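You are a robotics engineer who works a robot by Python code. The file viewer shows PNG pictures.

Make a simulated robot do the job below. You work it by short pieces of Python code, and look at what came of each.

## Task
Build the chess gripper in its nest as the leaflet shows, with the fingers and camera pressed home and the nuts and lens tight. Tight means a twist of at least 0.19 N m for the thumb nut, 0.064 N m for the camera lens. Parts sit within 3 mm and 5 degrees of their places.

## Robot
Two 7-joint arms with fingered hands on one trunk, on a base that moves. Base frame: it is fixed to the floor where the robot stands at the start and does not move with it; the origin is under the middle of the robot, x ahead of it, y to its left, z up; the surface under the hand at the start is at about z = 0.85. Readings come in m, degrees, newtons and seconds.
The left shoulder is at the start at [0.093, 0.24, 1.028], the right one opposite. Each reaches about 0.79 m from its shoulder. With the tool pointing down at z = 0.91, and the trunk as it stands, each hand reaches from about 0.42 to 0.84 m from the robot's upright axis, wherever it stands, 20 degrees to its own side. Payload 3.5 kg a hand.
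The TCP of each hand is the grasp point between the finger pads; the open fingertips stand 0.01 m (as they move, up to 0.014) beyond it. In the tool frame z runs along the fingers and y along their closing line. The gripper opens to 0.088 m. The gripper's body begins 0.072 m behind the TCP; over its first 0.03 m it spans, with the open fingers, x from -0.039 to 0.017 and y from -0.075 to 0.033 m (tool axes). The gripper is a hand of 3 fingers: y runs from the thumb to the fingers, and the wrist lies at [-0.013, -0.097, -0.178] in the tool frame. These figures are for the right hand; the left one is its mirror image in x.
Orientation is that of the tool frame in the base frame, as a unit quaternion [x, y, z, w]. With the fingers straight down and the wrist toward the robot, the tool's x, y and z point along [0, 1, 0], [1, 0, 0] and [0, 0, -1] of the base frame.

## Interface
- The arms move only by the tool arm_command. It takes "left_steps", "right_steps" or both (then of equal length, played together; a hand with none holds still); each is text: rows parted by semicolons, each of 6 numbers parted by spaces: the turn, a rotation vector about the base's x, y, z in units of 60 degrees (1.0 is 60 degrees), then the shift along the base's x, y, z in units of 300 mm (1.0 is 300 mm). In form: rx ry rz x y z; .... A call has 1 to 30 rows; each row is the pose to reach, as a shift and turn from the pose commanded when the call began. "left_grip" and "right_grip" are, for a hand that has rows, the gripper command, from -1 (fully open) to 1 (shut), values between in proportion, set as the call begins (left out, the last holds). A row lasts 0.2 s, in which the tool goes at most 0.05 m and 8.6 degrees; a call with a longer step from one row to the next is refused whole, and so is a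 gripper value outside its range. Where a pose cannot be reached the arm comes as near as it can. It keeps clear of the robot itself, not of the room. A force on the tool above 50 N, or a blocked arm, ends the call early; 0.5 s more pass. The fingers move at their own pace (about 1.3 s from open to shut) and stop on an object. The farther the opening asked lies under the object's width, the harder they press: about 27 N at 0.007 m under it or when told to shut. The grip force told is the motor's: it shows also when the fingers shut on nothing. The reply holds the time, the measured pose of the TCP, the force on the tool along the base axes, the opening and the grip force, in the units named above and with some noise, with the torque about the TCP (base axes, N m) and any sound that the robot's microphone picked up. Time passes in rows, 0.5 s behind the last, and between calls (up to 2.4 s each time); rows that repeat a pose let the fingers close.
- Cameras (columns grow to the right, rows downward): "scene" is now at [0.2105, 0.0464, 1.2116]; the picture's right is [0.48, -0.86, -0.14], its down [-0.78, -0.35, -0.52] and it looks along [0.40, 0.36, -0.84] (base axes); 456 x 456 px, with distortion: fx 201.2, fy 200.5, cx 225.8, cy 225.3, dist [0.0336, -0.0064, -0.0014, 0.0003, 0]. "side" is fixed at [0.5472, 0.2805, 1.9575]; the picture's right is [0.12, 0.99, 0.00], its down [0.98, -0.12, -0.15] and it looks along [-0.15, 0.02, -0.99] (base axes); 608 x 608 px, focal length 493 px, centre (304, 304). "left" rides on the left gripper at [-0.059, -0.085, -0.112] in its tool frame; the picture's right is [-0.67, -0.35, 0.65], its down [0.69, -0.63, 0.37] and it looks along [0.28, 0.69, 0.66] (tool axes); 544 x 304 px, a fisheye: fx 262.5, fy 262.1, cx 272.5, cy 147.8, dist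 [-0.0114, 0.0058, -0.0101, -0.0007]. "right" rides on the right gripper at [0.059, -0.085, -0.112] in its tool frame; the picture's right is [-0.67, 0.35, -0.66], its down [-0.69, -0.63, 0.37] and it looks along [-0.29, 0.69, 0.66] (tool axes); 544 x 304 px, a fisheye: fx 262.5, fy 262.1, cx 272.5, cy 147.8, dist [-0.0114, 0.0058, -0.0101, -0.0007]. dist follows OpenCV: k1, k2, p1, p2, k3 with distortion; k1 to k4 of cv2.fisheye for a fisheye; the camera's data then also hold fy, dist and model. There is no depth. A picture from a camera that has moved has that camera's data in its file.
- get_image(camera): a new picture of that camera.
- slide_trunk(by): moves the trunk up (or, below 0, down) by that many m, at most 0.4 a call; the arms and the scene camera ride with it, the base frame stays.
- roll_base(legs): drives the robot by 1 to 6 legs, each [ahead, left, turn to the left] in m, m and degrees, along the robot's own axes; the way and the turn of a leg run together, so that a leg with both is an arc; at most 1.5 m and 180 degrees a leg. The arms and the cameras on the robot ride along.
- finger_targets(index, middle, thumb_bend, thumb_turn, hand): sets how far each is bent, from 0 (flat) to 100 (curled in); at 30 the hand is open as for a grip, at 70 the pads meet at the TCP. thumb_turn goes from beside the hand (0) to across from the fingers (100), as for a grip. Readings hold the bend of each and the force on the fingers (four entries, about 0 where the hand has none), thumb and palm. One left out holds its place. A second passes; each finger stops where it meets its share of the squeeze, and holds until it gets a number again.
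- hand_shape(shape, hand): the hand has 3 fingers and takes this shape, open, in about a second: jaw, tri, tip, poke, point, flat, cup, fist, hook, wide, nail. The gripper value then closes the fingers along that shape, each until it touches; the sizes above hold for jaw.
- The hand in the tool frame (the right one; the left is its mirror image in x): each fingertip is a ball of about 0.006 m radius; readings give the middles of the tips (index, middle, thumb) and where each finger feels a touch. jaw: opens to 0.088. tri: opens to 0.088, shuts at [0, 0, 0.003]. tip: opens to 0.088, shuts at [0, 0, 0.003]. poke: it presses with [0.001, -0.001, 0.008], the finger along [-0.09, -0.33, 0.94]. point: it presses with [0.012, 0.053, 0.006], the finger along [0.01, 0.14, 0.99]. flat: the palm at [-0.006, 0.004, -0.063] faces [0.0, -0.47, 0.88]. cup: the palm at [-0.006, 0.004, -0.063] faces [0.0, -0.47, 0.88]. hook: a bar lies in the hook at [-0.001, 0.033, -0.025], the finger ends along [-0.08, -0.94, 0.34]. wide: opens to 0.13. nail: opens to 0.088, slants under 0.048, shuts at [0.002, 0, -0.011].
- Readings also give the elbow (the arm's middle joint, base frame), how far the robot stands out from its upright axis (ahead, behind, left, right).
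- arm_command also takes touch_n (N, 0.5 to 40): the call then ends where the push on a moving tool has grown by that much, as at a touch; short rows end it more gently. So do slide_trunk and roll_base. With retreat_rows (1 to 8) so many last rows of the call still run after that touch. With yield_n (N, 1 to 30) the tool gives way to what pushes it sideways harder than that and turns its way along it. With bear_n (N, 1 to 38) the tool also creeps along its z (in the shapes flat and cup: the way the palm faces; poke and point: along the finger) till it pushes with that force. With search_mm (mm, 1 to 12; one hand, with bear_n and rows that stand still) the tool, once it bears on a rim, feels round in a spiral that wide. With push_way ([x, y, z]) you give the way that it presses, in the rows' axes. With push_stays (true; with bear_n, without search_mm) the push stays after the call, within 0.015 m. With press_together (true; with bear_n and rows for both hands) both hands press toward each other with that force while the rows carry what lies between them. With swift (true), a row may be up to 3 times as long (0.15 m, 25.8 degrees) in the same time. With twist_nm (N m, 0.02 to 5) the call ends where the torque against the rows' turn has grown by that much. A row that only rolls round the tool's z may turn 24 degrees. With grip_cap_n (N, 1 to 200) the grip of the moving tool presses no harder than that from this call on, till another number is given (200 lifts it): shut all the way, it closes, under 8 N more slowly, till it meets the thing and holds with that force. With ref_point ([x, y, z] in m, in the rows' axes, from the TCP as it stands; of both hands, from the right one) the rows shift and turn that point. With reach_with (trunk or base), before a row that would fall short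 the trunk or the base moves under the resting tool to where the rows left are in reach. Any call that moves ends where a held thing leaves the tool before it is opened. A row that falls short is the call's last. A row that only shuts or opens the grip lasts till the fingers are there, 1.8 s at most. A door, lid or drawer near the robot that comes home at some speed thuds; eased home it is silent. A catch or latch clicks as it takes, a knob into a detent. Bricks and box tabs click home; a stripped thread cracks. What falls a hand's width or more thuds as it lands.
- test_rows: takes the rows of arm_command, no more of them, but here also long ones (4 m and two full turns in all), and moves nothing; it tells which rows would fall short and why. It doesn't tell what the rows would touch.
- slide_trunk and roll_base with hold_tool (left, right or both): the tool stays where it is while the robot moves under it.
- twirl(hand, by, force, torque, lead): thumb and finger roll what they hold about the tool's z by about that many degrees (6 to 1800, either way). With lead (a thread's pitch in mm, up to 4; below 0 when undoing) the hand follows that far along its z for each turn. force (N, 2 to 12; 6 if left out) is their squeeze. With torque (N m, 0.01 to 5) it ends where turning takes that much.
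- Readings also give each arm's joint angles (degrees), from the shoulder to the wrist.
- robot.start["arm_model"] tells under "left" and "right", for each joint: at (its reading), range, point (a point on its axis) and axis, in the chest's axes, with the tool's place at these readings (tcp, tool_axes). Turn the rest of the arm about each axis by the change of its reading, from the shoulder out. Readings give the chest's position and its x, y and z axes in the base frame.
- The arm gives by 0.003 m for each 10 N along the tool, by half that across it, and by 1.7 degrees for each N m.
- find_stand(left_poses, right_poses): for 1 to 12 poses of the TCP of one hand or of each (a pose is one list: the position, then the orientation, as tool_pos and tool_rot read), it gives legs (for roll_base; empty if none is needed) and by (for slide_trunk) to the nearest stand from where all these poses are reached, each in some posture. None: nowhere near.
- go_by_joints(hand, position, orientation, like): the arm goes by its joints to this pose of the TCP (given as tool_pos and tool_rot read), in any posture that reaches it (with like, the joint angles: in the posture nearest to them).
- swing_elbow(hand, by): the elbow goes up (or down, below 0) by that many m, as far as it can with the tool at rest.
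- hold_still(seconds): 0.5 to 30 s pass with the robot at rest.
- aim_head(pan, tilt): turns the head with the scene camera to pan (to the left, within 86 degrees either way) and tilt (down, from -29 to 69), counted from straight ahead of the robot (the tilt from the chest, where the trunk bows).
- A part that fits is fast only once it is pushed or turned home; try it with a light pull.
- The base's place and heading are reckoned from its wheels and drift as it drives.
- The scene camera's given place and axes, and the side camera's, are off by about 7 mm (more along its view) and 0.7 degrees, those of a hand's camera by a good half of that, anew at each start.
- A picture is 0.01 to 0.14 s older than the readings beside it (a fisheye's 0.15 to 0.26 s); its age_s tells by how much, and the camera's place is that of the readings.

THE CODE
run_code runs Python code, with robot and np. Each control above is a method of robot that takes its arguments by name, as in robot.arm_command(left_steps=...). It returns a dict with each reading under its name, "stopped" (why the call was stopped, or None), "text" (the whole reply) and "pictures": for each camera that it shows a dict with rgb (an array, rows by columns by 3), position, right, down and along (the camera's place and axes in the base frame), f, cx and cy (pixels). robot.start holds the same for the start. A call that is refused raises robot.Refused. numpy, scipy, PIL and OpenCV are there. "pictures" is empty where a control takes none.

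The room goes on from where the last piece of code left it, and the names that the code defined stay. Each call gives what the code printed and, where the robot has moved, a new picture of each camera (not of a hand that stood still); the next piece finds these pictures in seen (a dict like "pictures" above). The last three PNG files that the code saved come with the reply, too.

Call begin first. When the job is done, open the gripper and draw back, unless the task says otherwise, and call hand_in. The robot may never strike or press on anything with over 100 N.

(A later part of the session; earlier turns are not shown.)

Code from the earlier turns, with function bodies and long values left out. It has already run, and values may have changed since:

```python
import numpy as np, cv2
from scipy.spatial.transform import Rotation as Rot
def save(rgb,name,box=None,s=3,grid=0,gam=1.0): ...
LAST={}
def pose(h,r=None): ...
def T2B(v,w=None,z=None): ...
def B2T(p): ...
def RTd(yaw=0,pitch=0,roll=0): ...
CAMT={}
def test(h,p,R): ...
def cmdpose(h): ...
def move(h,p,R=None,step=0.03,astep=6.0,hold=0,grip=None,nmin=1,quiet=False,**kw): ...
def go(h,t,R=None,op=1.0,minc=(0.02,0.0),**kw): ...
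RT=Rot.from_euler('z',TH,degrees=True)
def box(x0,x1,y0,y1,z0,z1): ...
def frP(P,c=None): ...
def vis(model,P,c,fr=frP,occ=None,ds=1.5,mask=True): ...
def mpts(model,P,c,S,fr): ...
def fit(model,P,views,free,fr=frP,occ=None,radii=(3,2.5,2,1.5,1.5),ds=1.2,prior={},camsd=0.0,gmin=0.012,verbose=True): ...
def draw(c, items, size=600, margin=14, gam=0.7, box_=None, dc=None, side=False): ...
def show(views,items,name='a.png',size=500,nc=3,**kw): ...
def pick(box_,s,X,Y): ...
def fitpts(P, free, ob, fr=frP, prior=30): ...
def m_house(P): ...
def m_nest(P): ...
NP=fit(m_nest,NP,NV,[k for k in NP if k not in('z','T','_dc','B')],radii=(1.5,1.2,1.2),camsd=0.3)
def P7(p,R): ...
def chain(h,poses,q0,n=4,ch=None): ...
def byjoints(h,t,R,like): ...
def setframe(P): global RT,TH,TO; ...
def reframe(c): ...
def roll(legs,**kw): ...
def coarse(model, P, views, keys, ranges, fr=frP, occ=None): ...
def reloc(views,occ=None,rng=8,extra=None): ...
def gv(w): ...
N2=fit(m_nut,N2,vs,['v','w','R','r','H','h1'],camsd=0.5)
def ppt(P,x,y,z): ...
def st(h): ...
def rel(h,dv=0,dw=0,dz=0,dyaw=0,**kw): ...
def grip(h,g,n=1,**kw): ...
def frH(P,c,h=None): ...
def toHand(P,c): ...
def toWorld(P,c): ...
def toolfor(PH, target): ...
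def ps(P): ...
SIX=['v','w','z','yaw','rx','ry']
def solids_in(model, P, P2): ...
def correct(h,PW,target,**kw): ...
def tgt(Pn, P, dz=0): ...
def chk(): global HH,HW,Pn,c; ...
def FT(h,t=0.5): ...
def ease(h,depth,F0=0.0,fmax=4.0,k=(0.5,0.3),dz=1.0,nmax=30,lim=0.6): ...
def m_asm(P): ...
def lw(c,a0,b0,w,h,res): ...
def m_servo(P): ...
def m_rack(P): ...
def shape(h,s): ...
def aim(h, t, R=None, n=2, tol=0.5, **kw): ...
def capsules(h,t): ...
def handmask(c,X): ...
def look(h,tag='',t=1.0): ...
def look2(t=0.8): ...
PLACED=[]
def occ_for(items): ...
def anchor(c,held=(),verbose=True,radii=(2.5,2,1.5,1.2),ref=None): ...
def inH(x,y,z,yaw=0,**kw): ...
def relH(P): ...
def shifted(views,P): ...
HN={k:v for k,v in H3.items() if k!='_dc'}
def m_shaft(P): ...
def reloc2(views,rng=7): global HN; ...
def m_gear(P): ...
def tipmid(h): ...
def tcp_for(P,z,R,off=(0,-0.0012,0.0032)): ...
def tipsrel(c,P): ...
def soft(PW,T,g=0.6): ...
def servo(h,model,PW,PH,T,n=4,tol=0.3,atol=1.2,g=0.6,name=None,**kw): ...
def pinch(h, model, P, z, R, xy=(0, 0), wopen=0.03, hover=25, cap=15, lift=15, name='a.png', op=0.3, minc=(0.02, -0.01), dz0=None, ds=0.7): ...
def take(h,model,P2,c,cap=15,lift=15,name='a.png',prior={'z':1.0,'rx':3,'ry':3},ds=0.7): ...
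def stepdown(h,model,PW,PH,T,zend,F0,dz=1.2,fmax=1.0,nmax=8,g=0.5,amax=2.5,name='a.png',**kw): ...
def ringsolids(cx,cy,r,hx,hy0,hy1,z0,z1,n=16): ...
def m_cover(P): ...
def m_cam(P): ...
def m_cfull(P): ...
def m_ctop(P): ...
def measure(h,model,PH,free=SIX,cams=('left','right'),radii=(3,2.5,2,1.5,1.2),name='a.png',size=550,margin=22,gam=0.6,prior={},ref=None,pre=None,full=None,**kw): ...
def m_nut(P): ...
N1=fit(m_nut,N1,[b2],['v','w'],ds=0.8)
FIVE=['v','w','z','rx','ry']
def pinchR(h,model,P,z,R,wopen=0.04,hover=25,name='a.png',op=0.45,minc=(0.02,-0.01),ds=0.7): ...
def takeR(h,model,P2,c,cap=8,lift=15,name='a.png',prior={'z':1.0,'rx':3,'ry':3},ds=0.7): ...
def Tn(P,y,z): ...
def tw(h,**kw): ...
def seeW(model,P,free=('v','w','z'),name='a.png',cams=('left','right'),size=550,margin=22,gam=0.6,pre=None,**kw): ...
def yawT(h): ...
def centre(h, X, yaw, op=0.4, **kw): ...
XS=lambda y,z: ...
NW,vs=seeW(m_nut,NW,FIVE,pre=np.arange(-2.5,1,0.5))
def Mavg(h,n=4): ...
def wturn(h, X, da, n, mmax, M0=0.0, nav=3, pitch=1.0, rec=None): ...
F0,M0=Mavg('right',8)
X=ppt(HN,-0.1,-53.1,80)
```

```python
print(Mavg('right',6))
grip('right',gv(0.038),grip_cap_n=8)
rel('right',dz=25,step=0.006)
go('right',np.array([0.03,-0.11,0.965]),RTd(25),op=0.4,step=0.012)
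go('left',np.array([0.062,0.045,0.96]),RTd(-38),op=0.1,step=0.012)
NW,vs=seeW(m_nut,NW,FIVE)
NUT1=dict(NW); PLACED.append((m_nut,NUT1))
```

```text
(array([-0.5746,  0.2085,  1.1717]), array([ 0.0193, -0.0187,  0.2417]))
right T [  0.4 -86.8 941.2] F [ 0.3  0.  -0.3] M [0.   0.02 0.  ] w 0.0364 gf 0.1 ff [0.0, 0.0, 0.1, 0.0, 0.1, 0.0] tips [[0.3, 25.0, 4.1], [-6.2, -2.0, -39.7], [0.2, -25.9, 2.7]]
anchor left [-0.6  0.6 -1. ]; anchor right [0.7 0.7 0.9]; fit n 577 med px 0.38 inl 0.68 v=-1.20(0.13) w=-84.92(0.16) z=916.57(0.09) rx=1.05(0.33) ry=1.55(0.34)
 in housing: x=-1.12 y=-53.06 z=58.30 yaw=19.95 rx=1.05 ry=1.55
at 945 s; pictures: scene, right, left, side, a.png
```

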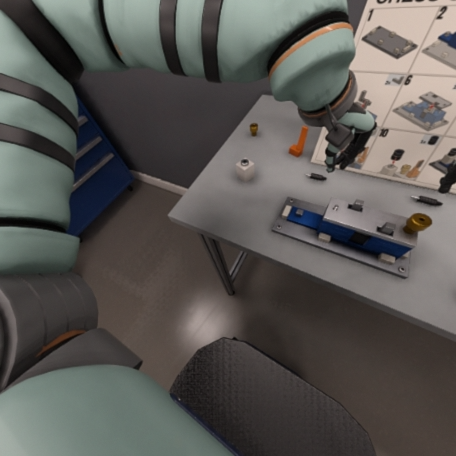

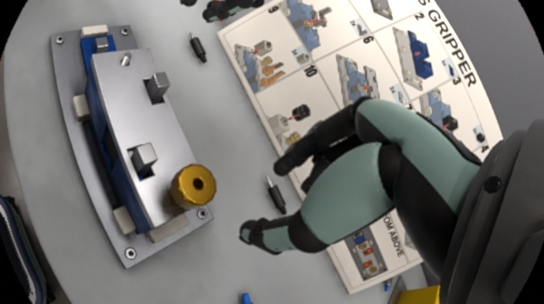

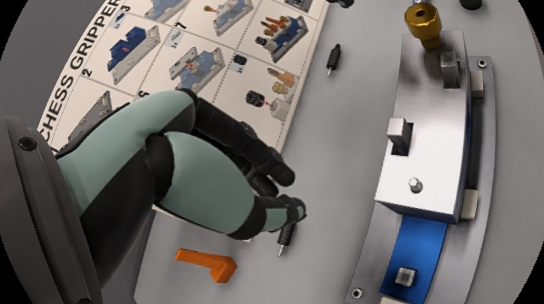

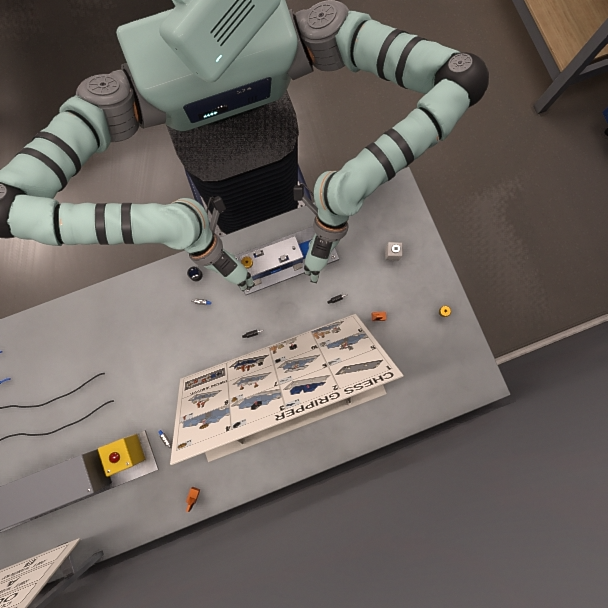

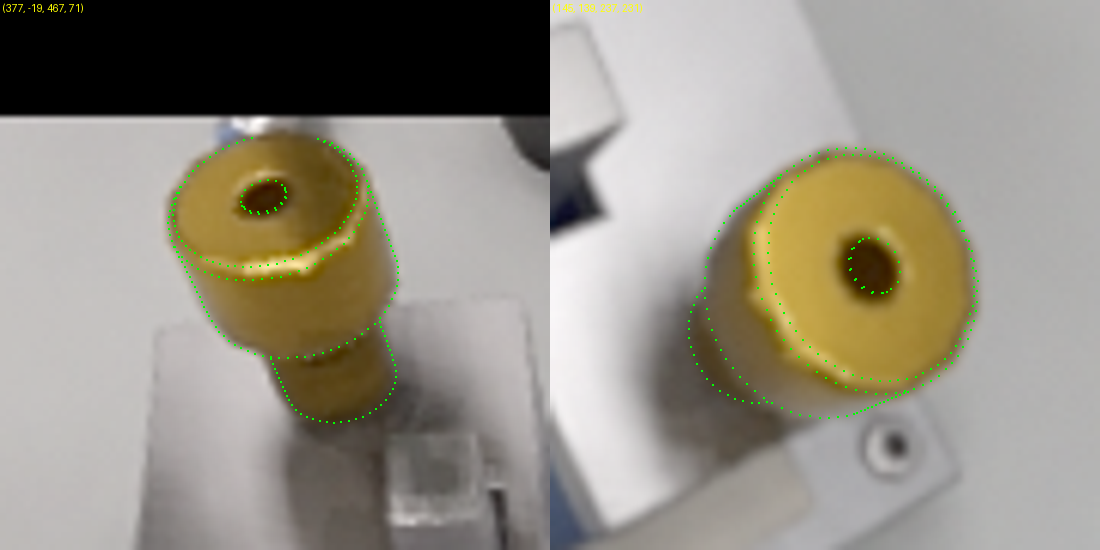

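```python
NUT1.update(inH(0,-53.23,57.5)); 
go('left',np.array([0.07,0.14,0.985]),RTd(0),op=0.1,step=0.02)
shape('left','tip')
grip('left',gv(0.04))
for y in (0,15,30):
    print(y,test('left',T2B(0.248,0.289,0.877),RTd(y))[:200])
go('left',np.array([0.2,0.27,0.975]),RTd(15),op=0.4,step=0.025)
c=look('left'); show([c],[(m_nut,N2)],'a.png',size=500,margin=30)
```

```text
left T [ 69.8 139.5 983.9] F [ 0.2  0.  -0.1] M [0.03 0.   0.01] w 0.0858 gf 0.1 ff [0.0, 0.0, 0.1, 0.0, 0.1, 0.1] tips [[0.0, 48.2, 1.9], [7.2, -3.2, -38.9], [0.2, -49.9, 1.0]]
left T [ 69.8 139.5 983.9] F [-0.2  0.2  0.1] M [0.01 0.04 0.01] w 0.0408 gf 0.2 ff [0.0, 0.0, 0.0, 0.1, 0.1, 0.0] tips [[0.0, 26.7, 2.6], [6.6, -2.9, -40.5], [-0.4, -27.5, 3.0]]
0 every row is in reach
left fingertips at the last pose, as now bent (base frame): [[0.467, 0.618, 0.873], [0.437, 0.617, 0.916], [0.416, 0.605, 0.873]]
15 every row is in reach
left fingertips at the last pose, as now bent (base frame): [[0.465, 0.624, 0.873], [0.436, 0.616, 0.916], [0.418, 0.598, 0.873]]
30 every row is in reach
left fingertips at the last pose, as now bent (base frame): [[0.46, 0.629, 0.873], [0.435, 0.614, 0.916], [0.423, 0.592, 0.873]]
at 954 s; pictures: scene, left, side, a.png
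```

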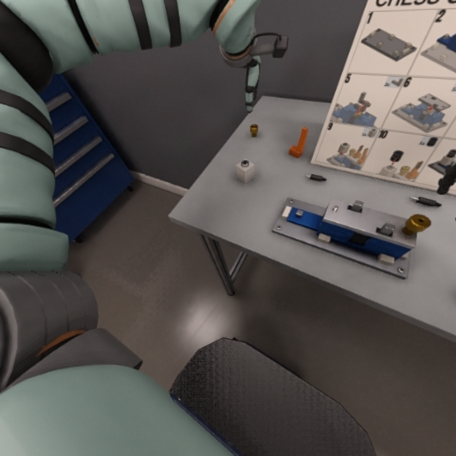

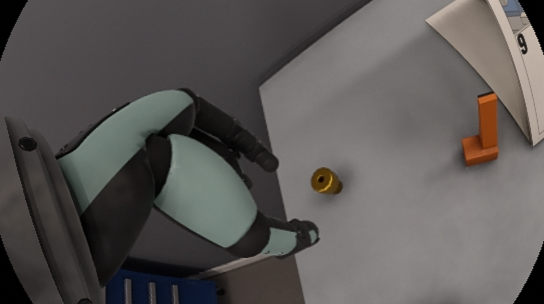

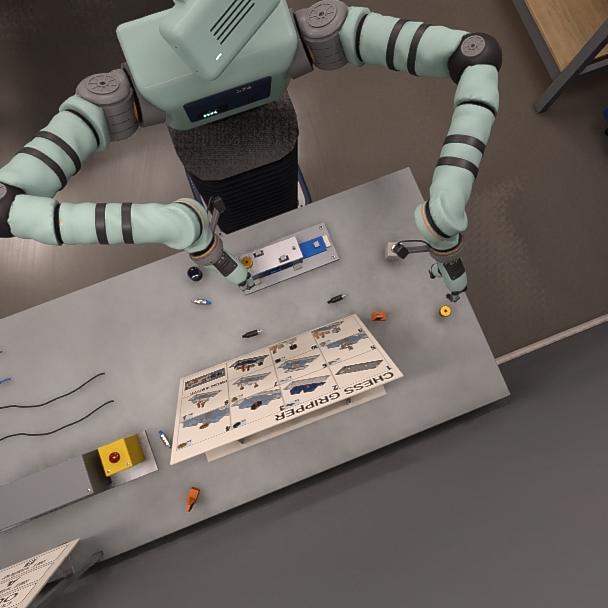

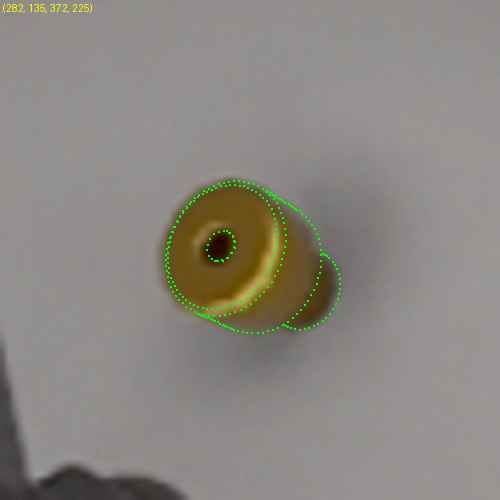

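```python
FV=[c]
for k in('R','r','H','h1'): N2[k]=N1[k]
P2,c=pinchR('left',m_nut,N2,24,RTd(15),name='b.png')
FV.append(c)
e=tipsrel(c,P2)[[0,2]].mean(0); print(e)
if np.abs(e[:2]).max()<1.3 and abs(e[2]-24)<1.5:
    PH=takeR('left',m_nut,P2,c,cap=8,lift=15); print(ps(PH),LAST['left_touch'])
```

```text
fit n 325 med px 0.38 inl 0.72 v=247.46(0.06) w=289.10(0.06)
fit n 272 med px 0.41 inl 0.68 v=248.23(0.22) w=288.24(0.20) z=849.77(0.32)
tips off [1.5 0.3 0.7] [[24.5, 6.9, 23.5], [-27.7, -7.5, 23.1]]
fit n 266 med px 0.33 inl 0.74 v=248.53(0.23) w=288.72(0.20) z=849.75(0.33)
tips off [0.5 0.3 0.1] [[25.5, 6.8, 24.1], [-26.7, -7.5, 23.7]]
[-0.6  -0.35 23.9 ]
left T [248.1 289.1 876.2] F [-0.3 -0.  -0.3] M [ 0.01 -0.   -0.02] w 0.0216 gf 7.9 ff [6.8, 0.1, 0.0, 0.0, 6.8, 0.1] tips [[-0.3, 15.6, 2.7], [7.1, -3.9, -45.3], [0.5, -14.1, 2.0]]
left T [248.7 289.  889.9] F [ 0.  -0.2 -0.7] M [-0.02 -0.01  0.01] w 0.0216 gf 8.4 ff [6.8, 0.0, 0.1, 0.0, 6.8, 0.0] tips [[-0.3, 15.6, 2.7], [7.6, -2.2, -48.4], [0.5, -14.1, 2.0]]
fit n 200 med px 0.20 inl 0.82 v=-0.46(0.42) w=-0.47(0.23) z=-25.65(0.56) rx=-1.34(0.28) ry=1.39(0.41)
world v=248.02 w=288.51 z=864.89 yaw=0.02 rx=-1.24 ry=1.45 [[14.9, 3.8, 23.4], [-14.0, -3.1, 23.2]]
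v=-0.46 w=-0.47 z=-25.65 yaw=-14.91 rx=-1.34 ry=1.39 [[-0.0001, 0.013, 0.0028], None, [0.0009, -0.0104, 0.0017]]
at 966 s; pictures: scene, left, side, b.png, a.png
```

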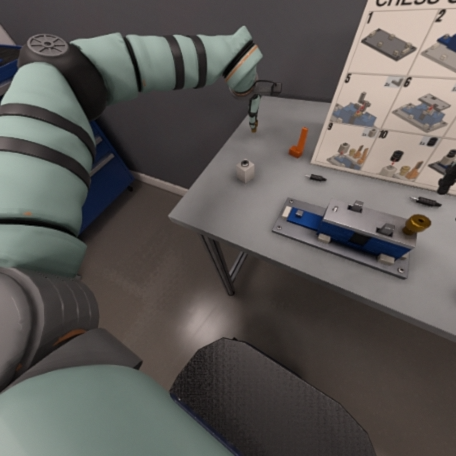

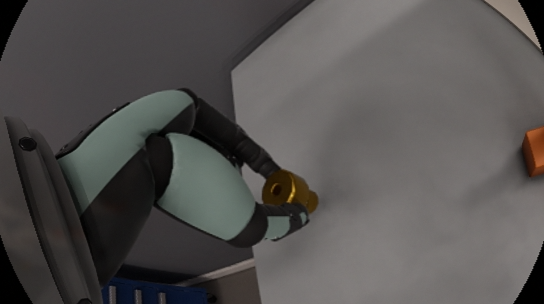

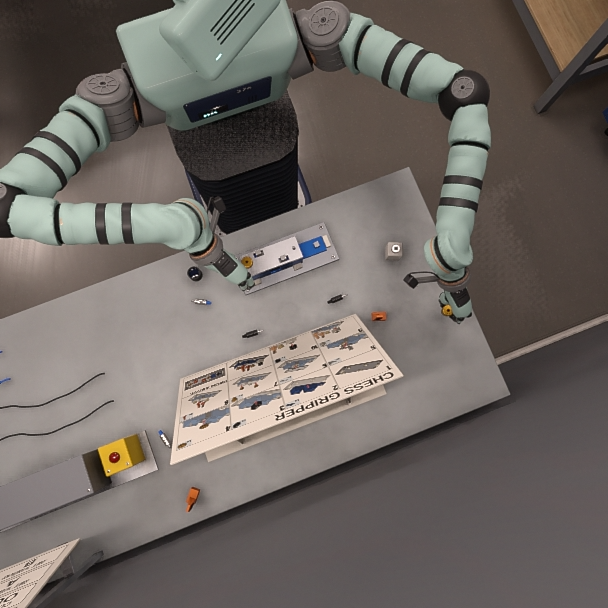

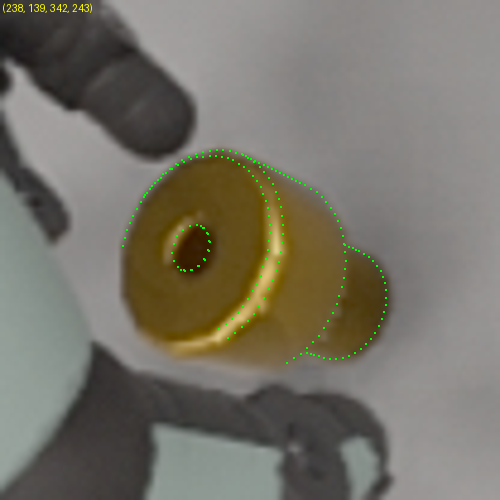

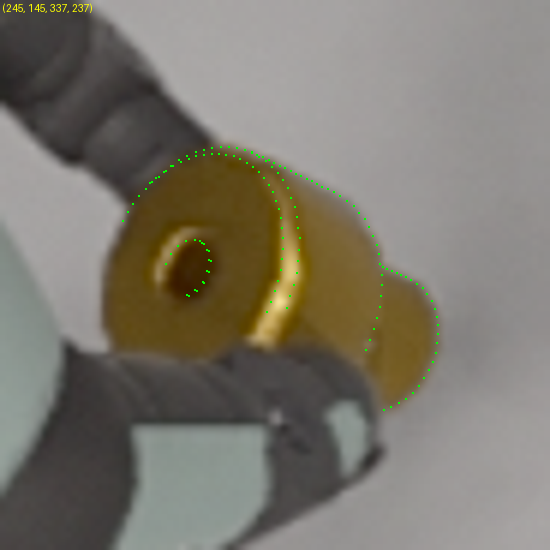

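```python
rel('left',dz=95,step=0.015)
go('left',np.array([0.1,0.17,0.985]),RTd(5),op=0.3,step=0.02)
c=look('left'); FV.append(c)
grip('right',gv(0.012))
go('right',np.array([0.062,-0.092,0.965]),RTd(35),op=0.15,step=0.012)
T=inH(0,53.23,66+14,yaw=-10+PH['yaw'])
p,R=toolfor(PH,T); print(B2T(p))
go('left',B2T(p)+[0,0.01,0.012],R,op=0.3,step=0.015)
go('left',B2T(p),R,op=0.3,step=0.008)
PW,PH,vs=measure('left',m_nut,PH,free=FIVE,pre=2)
st('right'); st('left')
def camdist():
    return np.linalg.norm(np.subtract(*[pose(h)[0]+pose(h)[1].apply(CAMT[h][0]) for h in('left','right')]))
print(camdist())
```

```text
right T [  30.6 -108.6  964.2] F [-0.2  0.1  0.2] M [-0.01 -0.02  0.04] w 0.0104 gf 0.0 ff [0.0, 0.0, 0.0, 0.1, 0.0, 0.0] tips [[-0.1, 11.1, 3.4], [-7.5, -3.0, -38.2], [0.0, -13.4, 2.9]]
[0.0003 0.0215 0.9639]
anchor left [ 0.4 -0.3  0.7]; anchor right [0.1 0.5 0.7]; fit n 399 med px 0.21 inl 0.78 v=-0.30(0.12) w=20.08(0.12) z=937.35(0.11) rx=0.50(0.23) ry=-2.18(0.26)
 in housing: x=-0.87 y=51.94 z=79.07 yaw=-25.09 rx=0.50 ry=-2.18
 in hand: v=0.29 w=-0.26 z=-26.36 yaw=-14.86 rx=-0.74 ry=-1.21
right T [ 62.6 -91.2 964.7] F [ 0.2  0.  -0.1] M [-0.01 -0.04  0.01] w 0.0103 gf 0.1 ff [0.0, 0.0, 0.1, 0.0, 0.0, 0.0] tips [[-0.1, 12.3, 4.0], [-7.5, -3.0, -38.2], [0.0, -13.4, 2.9]]
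left T [ -0.6  19.5 964.9] F [ 0.1  0.  -0.5] M [-0.    0.02  0.04] w 0.0199 gf 7.9 ff [6.9, 0.1, 0.1, 0.0, 6.8, 0.0] tips [[-1.2, 15.3, 3.5], [7.6, -2.2, -48.4], [0.8, -15.9, 3.0]]
0.08903358501123179
at 979 s; pictures: scene, right, left, side, a.png
```

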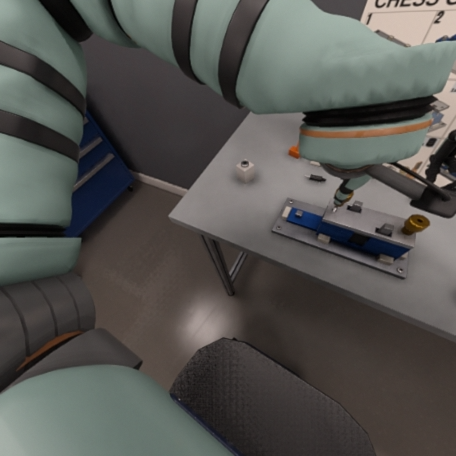

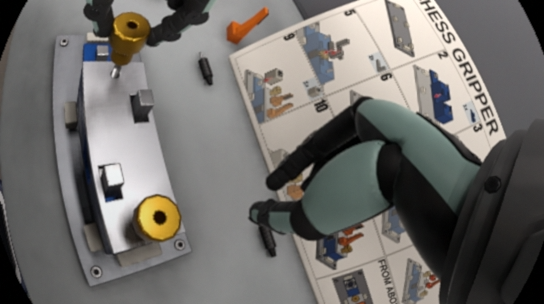

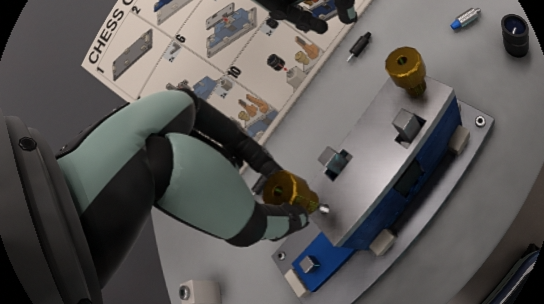

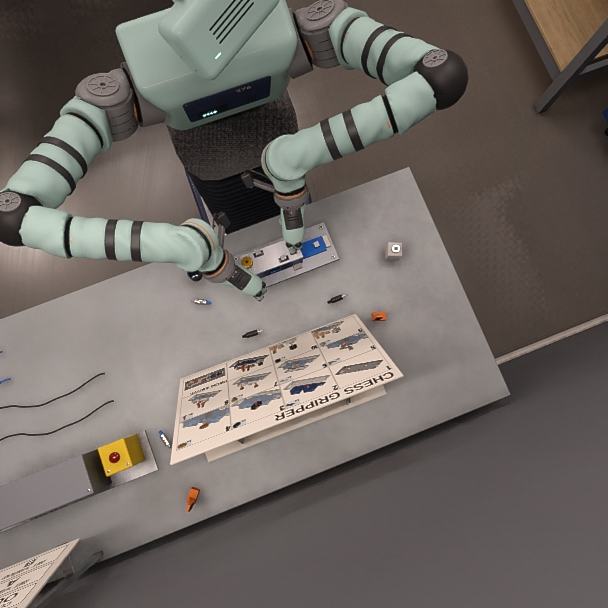

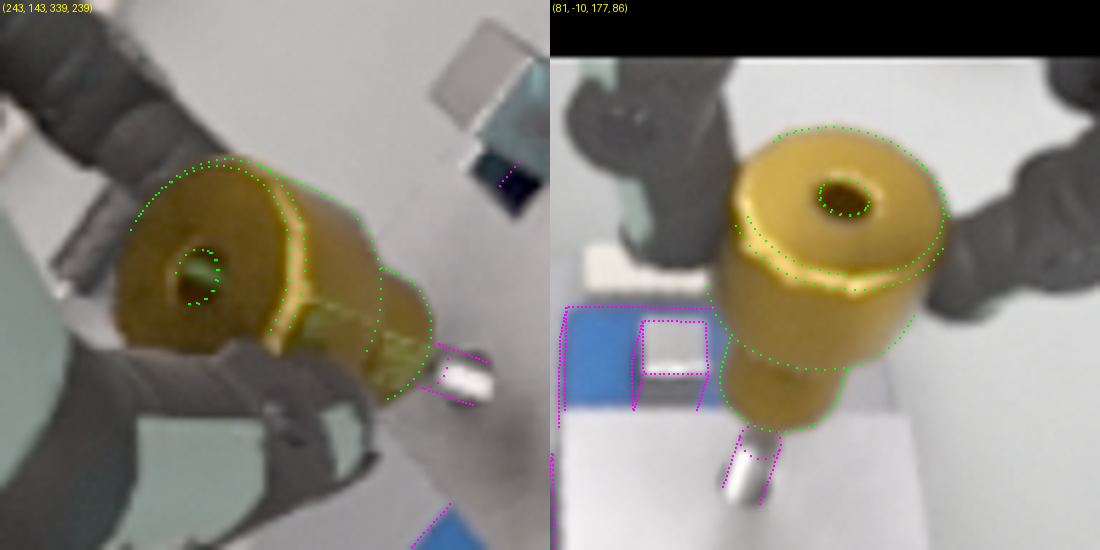

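```python
PW,PH,vs=servo('left',m_nut,PW,PH,Tn(PW,53.23,69.5),n=4,tol=0.35,atol=1.2,free=FIVE,name=None)
PW,PH,vs=stepdown('left',m_nut,PW,PH,Tn(PW,53.23,60),HN['z']+61.5,-0.6,dz=1.0,fmax=1.2,nmax=10,amax=4,free=FIVE)
st('left')
```

```text
anchor left [ 0.3 -0.1  0.2]; anchor right [0.1 0.3 0.6];  in housing: x=0.18 y=52.40 z=69.46 yaw=-24.96 rx=0.24 ry=-1.41
 in hand: v=0.24 w=-0.81 z=-25.95 yaw=-14.86 rx=-0.98 ry=-1.19
anchor left [ 0.9 -0.5  0.7]; anchor right [0.1 0.3 0.5];  in housing: x=0.08 y=53.81 z=68.53 yaw=-24.97 rx=0.10 ry=-0.40
 in hand: v=0.48 w=-0.70 z=-26.21 yaw=-14.86 rx=-0.93 ry=-1.34
anchor left [ 1.  -0.2  0.4]; anchor right [0.2 0.5 0.4];  in housing: x=-0.37 y=52.99 z=69.14 yaw=-24.97 rx=-0.38 ry=0.06
 in hand: v=0.43 w=-1.20 z=-26.17 yaw=-14.86 rx=-1.40 ry=-0.88
anchor left [ 0.6 -0.3  0.7]; anchor right [0.2 0.5 0.5];  in housing: x=-0.55 y=54.05 z=70.62 yaw=-24.94 rx=0.06 ry=0.78
 in hand: v=0.30 w=-0.19 z=-26.21 yaw=-14.88 rx=-0.93 ry=-0.18
anchor left [0.1 0.2 0.6]; anchor right [0.2 0.4 0.5];  in housing: x=0.50 y=53.56 z=68.95 yaw=-24.94 rx=-0.06 ry=1.05
 in hand: v=0.11 w=-0.26 z=-26.15 yaw=-14.88 rx=-1.07 ry=0.06
   F [-0.1 -0.2 -0.8]
anchor left [ 0.5 -0.4  0.7]; anchor right [0.2 0.4 0.5];  in housing: x=0.07 y=53.54 z=68.66 yaw=-24.95 rx=0.17 ry=0.82
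 in hand: v=0.15 w=-0.21 z=-26.03 yaw=-14.88 rx=-0.85 ry=-0.16
   F [ 0.1  0.1 -0.7]
anchor left [ 0.3 -0.2 -0. ]; anchor right [0.2 0.4 0.5];  in housing: x=-0.26 y=53.24 z=67.43 yaw=-24.98 rx=-0.88 ry=0.88
 in hand: v=0.13 w=-0.58 z=-26.23 yaw=-14.88 rx=-1.87 ry=-0.10
   F [ 0.   0.2 -0.9]
anchor left [0.7 0.7 0.5]; anchor right [0.1 0.4 0.4];  in housing: x=-0.09 y=52.73 z=66.23 yaw=-24.94 rx=0.16 ry=1.16
 in hand: v=0.11 w=-0.16 z=-26.01 yaw=-14.88 rx=-0.85 ry=0.16
   F [-0.2 -0.2 -1. ]
anchor left [0.4 1.  0. ]; anchor right [0.2 0.4 0.5];  in housing: x=0.32 y=52.66 z=65.52 yaw=-24.95 rx=-1.08 ry=0.83
 in hand: v=-0.02 w=-0.74 z=-26.06 yaw=-14.88 rx=-2.05 ry=-0.21
   F [ 0.1 -0.  -0.8]
anchor left [ 1.1 -0.6  0.5]; anchor right [0.1 0.4 0.5];  in housing: x=-0.24 y=53.10 z=64.24 yaw=-24.94 rx=-1.35 ry=0.50
 in hand: v=0.16 w=-0.80 z=-26.23 yaw=-14.87 rx=-2.35 ry=-0.48
   F [-0.   0.1 -0.7]
anchor left [-0.3  1.5 -0.5]; anchor right [0.2 0.4 0.2];  in housing: x=-0.31 y=52.32 z=62.35 yaw=-24.93 rx=-1.20 ry=-0.62
 in hand: v=0.37 w=-1.15 z=-26.28 yaw=-14.85 rx=-2.17 ry=-1.59
   F [-0.4 -0.7 -1.9]
anchor left [-0.3  1.5 -0.4]; anchor right [0.1 0.4 0.4];  in housing: x=-0.23 y=52.38 z=62.07 yaw=-24.97 rx=-1.17 ry=-0.60
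 in hand: v=0.13 w=-1.21 z=-26.04 yaw=-14.85 rx=-2.20 ry=-1.54
   F [-0.8 -1.4 -0.1]
anchor left [-0.3 -0.5  0.6]; anchor right [-0.3  0.   0.7];  in housing: x=-0.56 y=52.41 z=60.31 yaw=-25.00 rx=-3.15 ry=1.25
 in hand: v=-0.26 w=-1.65 z=-27.52 yaw=-14.89 rx=-4.15 ry=0.34
   F [-1.5 -2.2  0.8]
left T [  0.7  22.2 947.3] F [-1.5 -2.2  0.8] M [-0.02  0.    0.01] w 0.021 gf 8.1 ff [6.4, 0.0, 0.1, 0.0, 7.9, 0.1] tips [[-0.1, 16.1, 2.9], [7.6, -2.2, -48.4], [-0.5, -16.0, 3.2]]
at 997 s; pictures: scene, left, side, a.png
```

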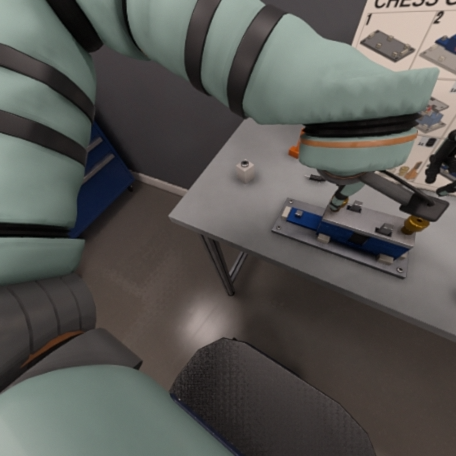

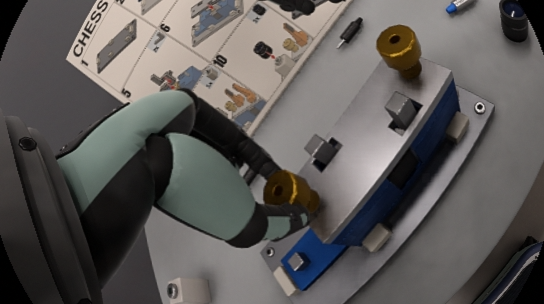

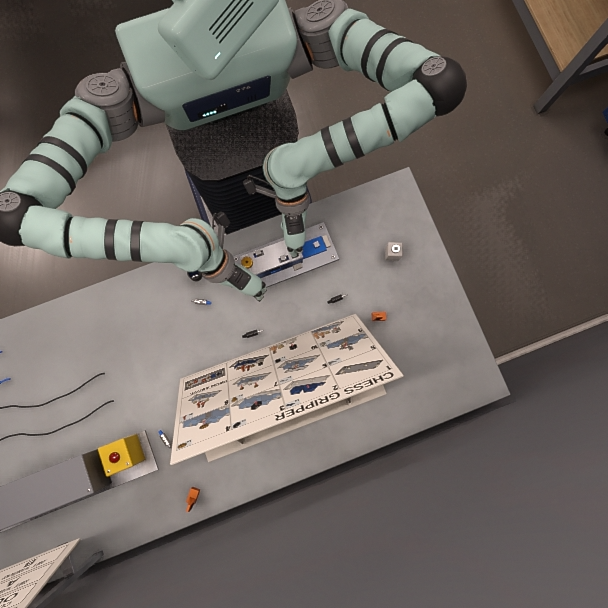

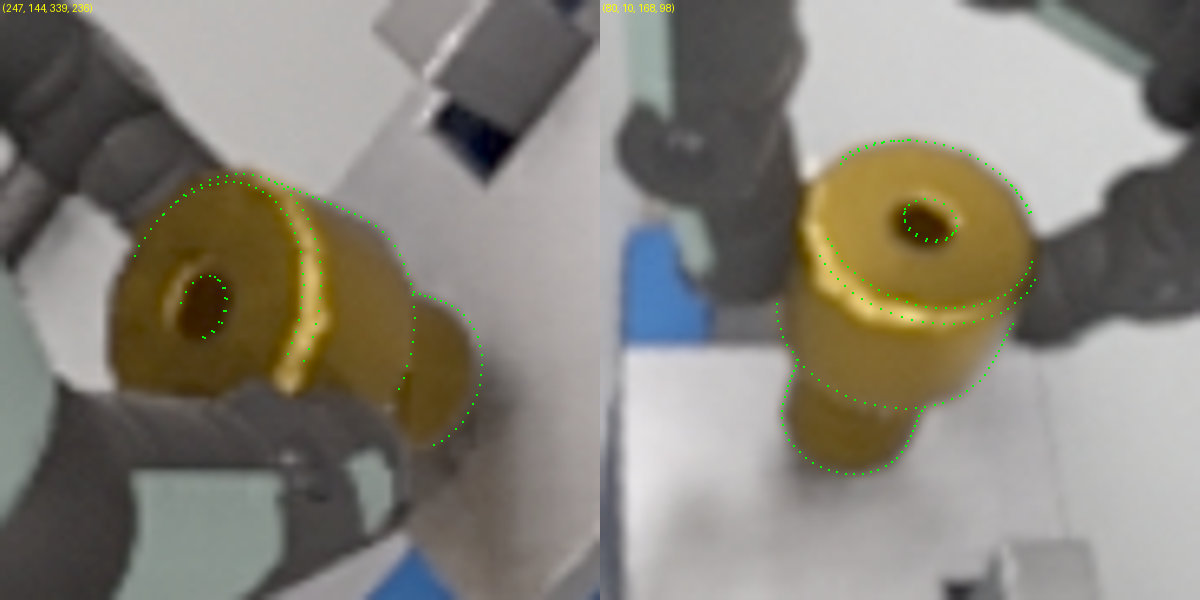

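```python
rel('left',dv=-0.5,dw=-0.8); print(FT('left'))
go('right',np.array([0.062,-0.14,0.975]),RTd(35),op=0.15,step=0.012)
NW=dict(PW); NW.update(inH(0,53.23,61.5))
r=tw('left',by=720,force=6,lead=1.0)
print(yawT('left'))
go('right',np.array([0.062,-0.092,0.965]),RTd(35),op=0.15,step=0.012)
NW,vs=seeW(m_nut,NW,FIVE,pre=np.arange(-3.5,1,0.5))
```

```text
(array([-0.1142, -1.0545,  1.26  ]), array([ 0.0146,  0.0169, -0.04  ]))
   | fingers rolled: 719.0
   | strokes: 23
stopped None
left T [  1.6  20.7 943.3] F [-0.3 -0.1 -0.1] M [-0.   -0.02 -0.01] w 0.0292 gf 0.1 ff [0.0, 0.0, 0.0, 0.0, 0.0, 0.0] tips [[0.2, 20.6, 3.1], [7.1, -2.6, -39.8], [0.3, -19.5, 2.1]]
-10.414895349808658
anchor left [ 0.8 -0.4  0.1]; anchor right [ 0.2  0.  -0.1]; fit n 443 med px 0.30 inl 0.82 v=0.33(0.14) w=20.77(0.12) z=917.52(0.13) rx=-1.06(0.24) ry=-0.22(0.27)
 in housing: x=-0.25 y=52.63 z=59.25 yaw=0.00 rx=-1.06 ry=-0.22
at 1048 s; pictures: scene, left, side, a.png
```

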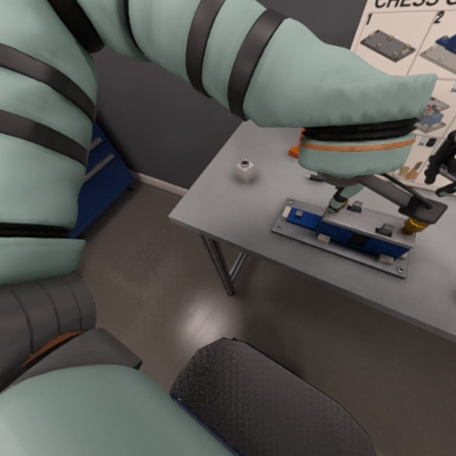

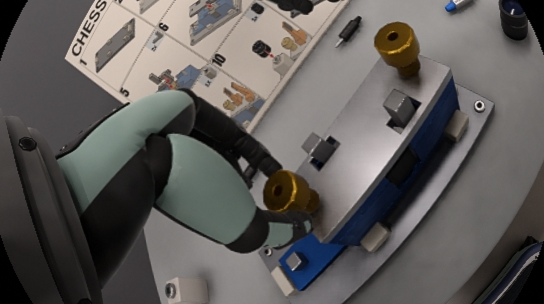

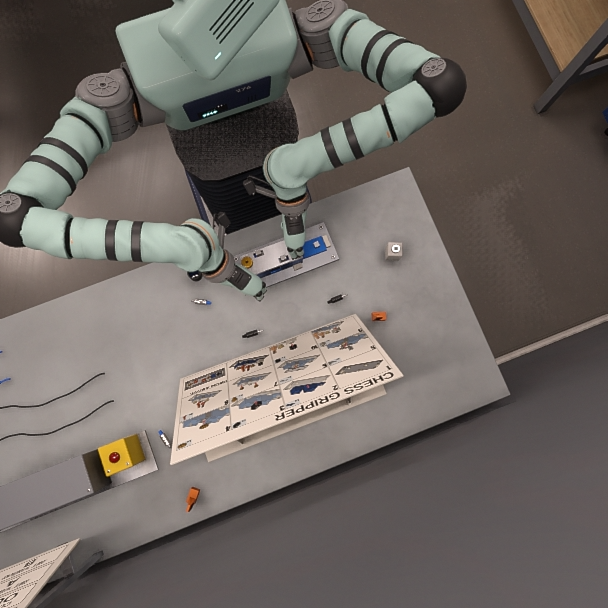

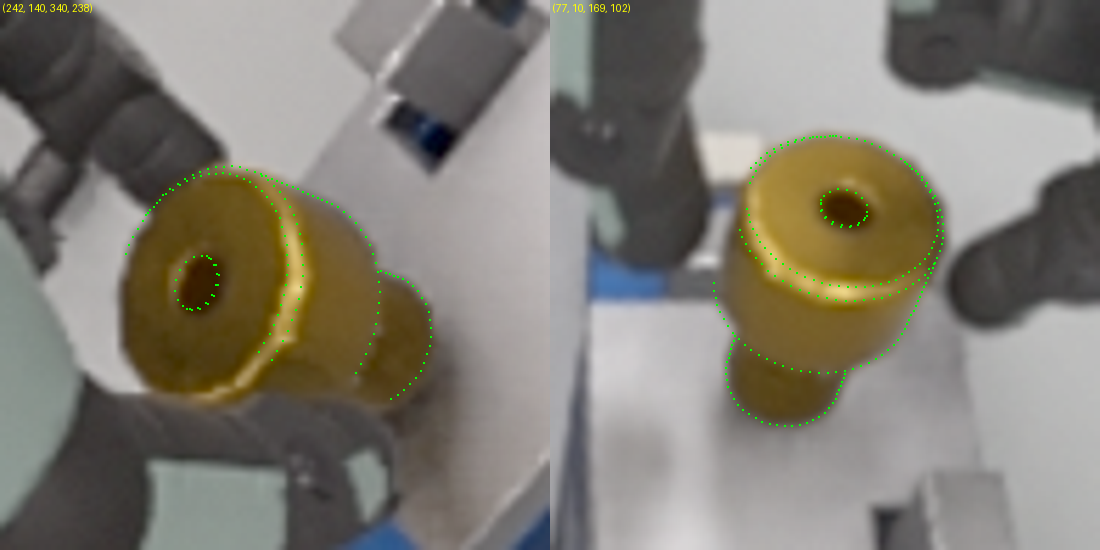

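```python
go('right',np.array([0.062,-0.15,0.975]),RTd(35),op=0.15,step=0.012)
print(tipsrel(vs[0],NW))
centre('left',ppt(HN,0,53.0,59.2+23.5),-10)
r=tw('left',by=900,force=6,lead=1.0)
print(yawT('left'))
NW,vs=seeW(m_nut,NW,('v','w'),cams=('left',))
```

```text
[[ 20.4  -2.9  22.2]
 [ -0.7   6.2  65.8]
 [-19.    4.1  24. ]]
   | fingers rolled: 744.0
   | strokes: 22
stopped the grip shut on nothing
left T [  5.   27.8 947.4] F [1.7 2.3 0.7] M [-0.01  0.05 -0.02] w 0.0003 gf 10.5 ff [7.6, 0.1, 0.1, 0.0, 0.0, 0.0] tips [[-4.1, -11.3, -2.5], [6.8, -1.5, -49.0], [3.0, 1.5, -0.6]]
-39.723786926946815
anchor left [-0.3 -0.3  1.3]; fit n 88 med px 0.28 inl 0.65 v=0.32(0.11) w=20.90(0.12)
 in housing: x=-0.26 y=52.77 z=59.25 yaw=0.00 rx=-1.06 ry=-0.22
at 1122 s; pictures: scene, right, left, side, a.png
```

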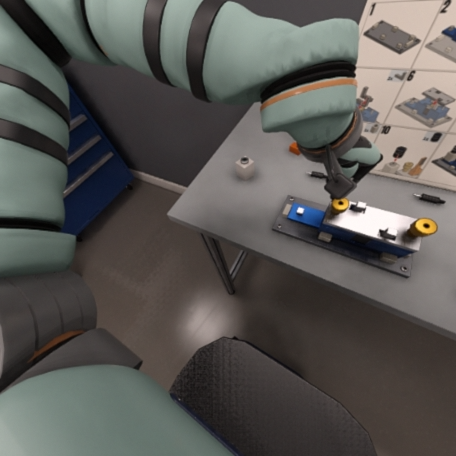

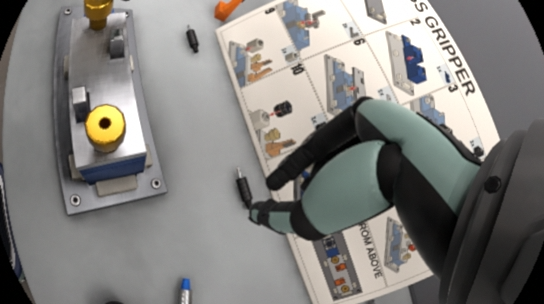

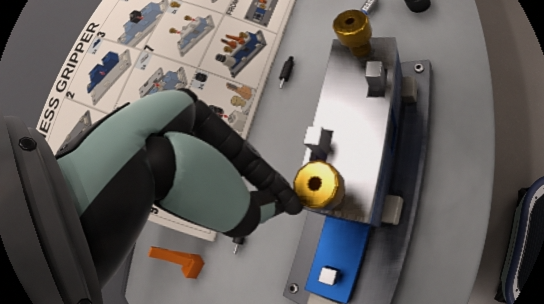

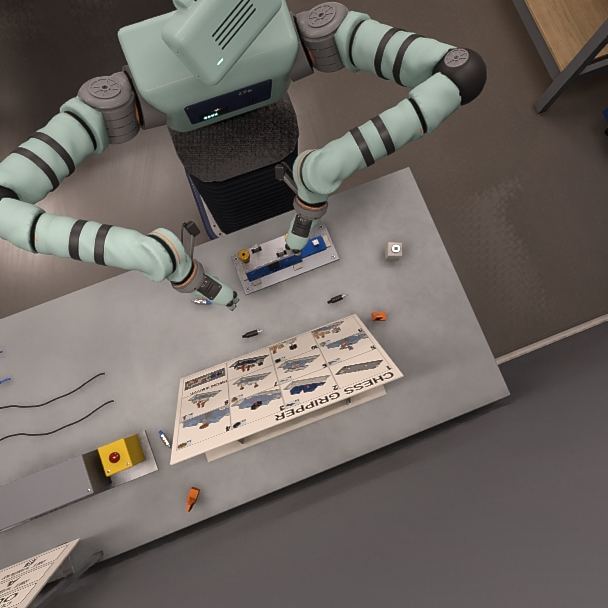

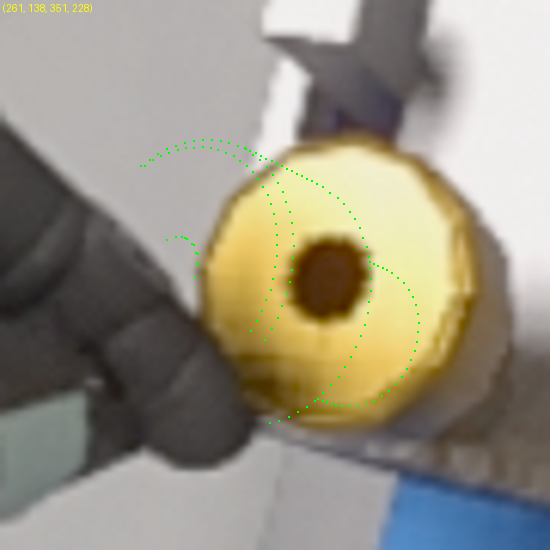

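```python
def shift_solids(S,x,y,z): return [s+np.array([x,y,z]) for s in S]
def m_all(P):
    S=m_house(dict(HN,**{k:P[k] for k in SIX}))
    S=S+[box(-24.83,24.83,-64.94,64.94,49.0,57.3)]
    S=S+shift_solids(m_nut(N1),0,-53.23,57.4)+shift_solids(m_nut(N1),0,53.23,P.get('n2',57.6))
    S=S+[box(15.6-4.8,15.6+4.8,P.get('ry1',23.2)-5.63,P.get('ry1',23.2)+5.63,57.3,73.5),box(-15.6-4.8,-15.6+4.8,P.get('ry2',-23.4)-5.63,P.get('ry2',-23.4)+5.63,57.3,73.5)]
    return S
print(NP)
L=look2(); st('left'); print(LAST['left_touch'])
vs=[L['left'],L['right']]
def tilted(a):
    R=Rot.from_euler('y',a,degrees=True); e=np.array([-24.9,0,0]); o=e-R.apply(e)
    return dict(HN,v=HN['v']+o[0],z=HN['z']+o[2],ry=a)
A=tilted(-13)
show(vs,[(m_all,A)],'a.png',size=750,margin=10,gam=0.6)
save(L['left']['rgb'],'b.png',box=(230,0,500,304),s=3.4,gam=0.6); save(L['right']['rgb'],'c.png',box=(20,0,220,230),s=4.2,gam=0.6)
```

```text
{'v': 0, 'w': 0, 'z': 850, 'yaw': 0, 'X': 47.992786408332265, 'Y': 115.75253498042098, 'T': 8, 'B': 19.46340592088538, 'y1': 19.2, 'y2': -81.5, 'xi': 26.09399629816648, 'xo': 36.949964052475124, 'bl': 9.562128690008587, 'wl': 13.72694784805295, 'wr': 17.783439725822948, 'li': 97.8, 'lo': 108.4, 'ri': -97.8, 'ro': -108.5}
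left T [  5.3  27.5 947.1] F [1.2 2.6 0.5] M [-0.02  0.01 -0.03] w 0.002 gf 8.1 ff [0.0, 0.1, 0.0, 0.1, 0.0, 0.1] tips [[-4.1, -11.3, -2.5], [6.8, -1.5, -49.0], [2.7, 0.0, -1.3]]
[[-0.004, -0.0081, -0.0069], None, None]
at 1123 s; pictures: scene, side, a.png, b.png, c.png
```

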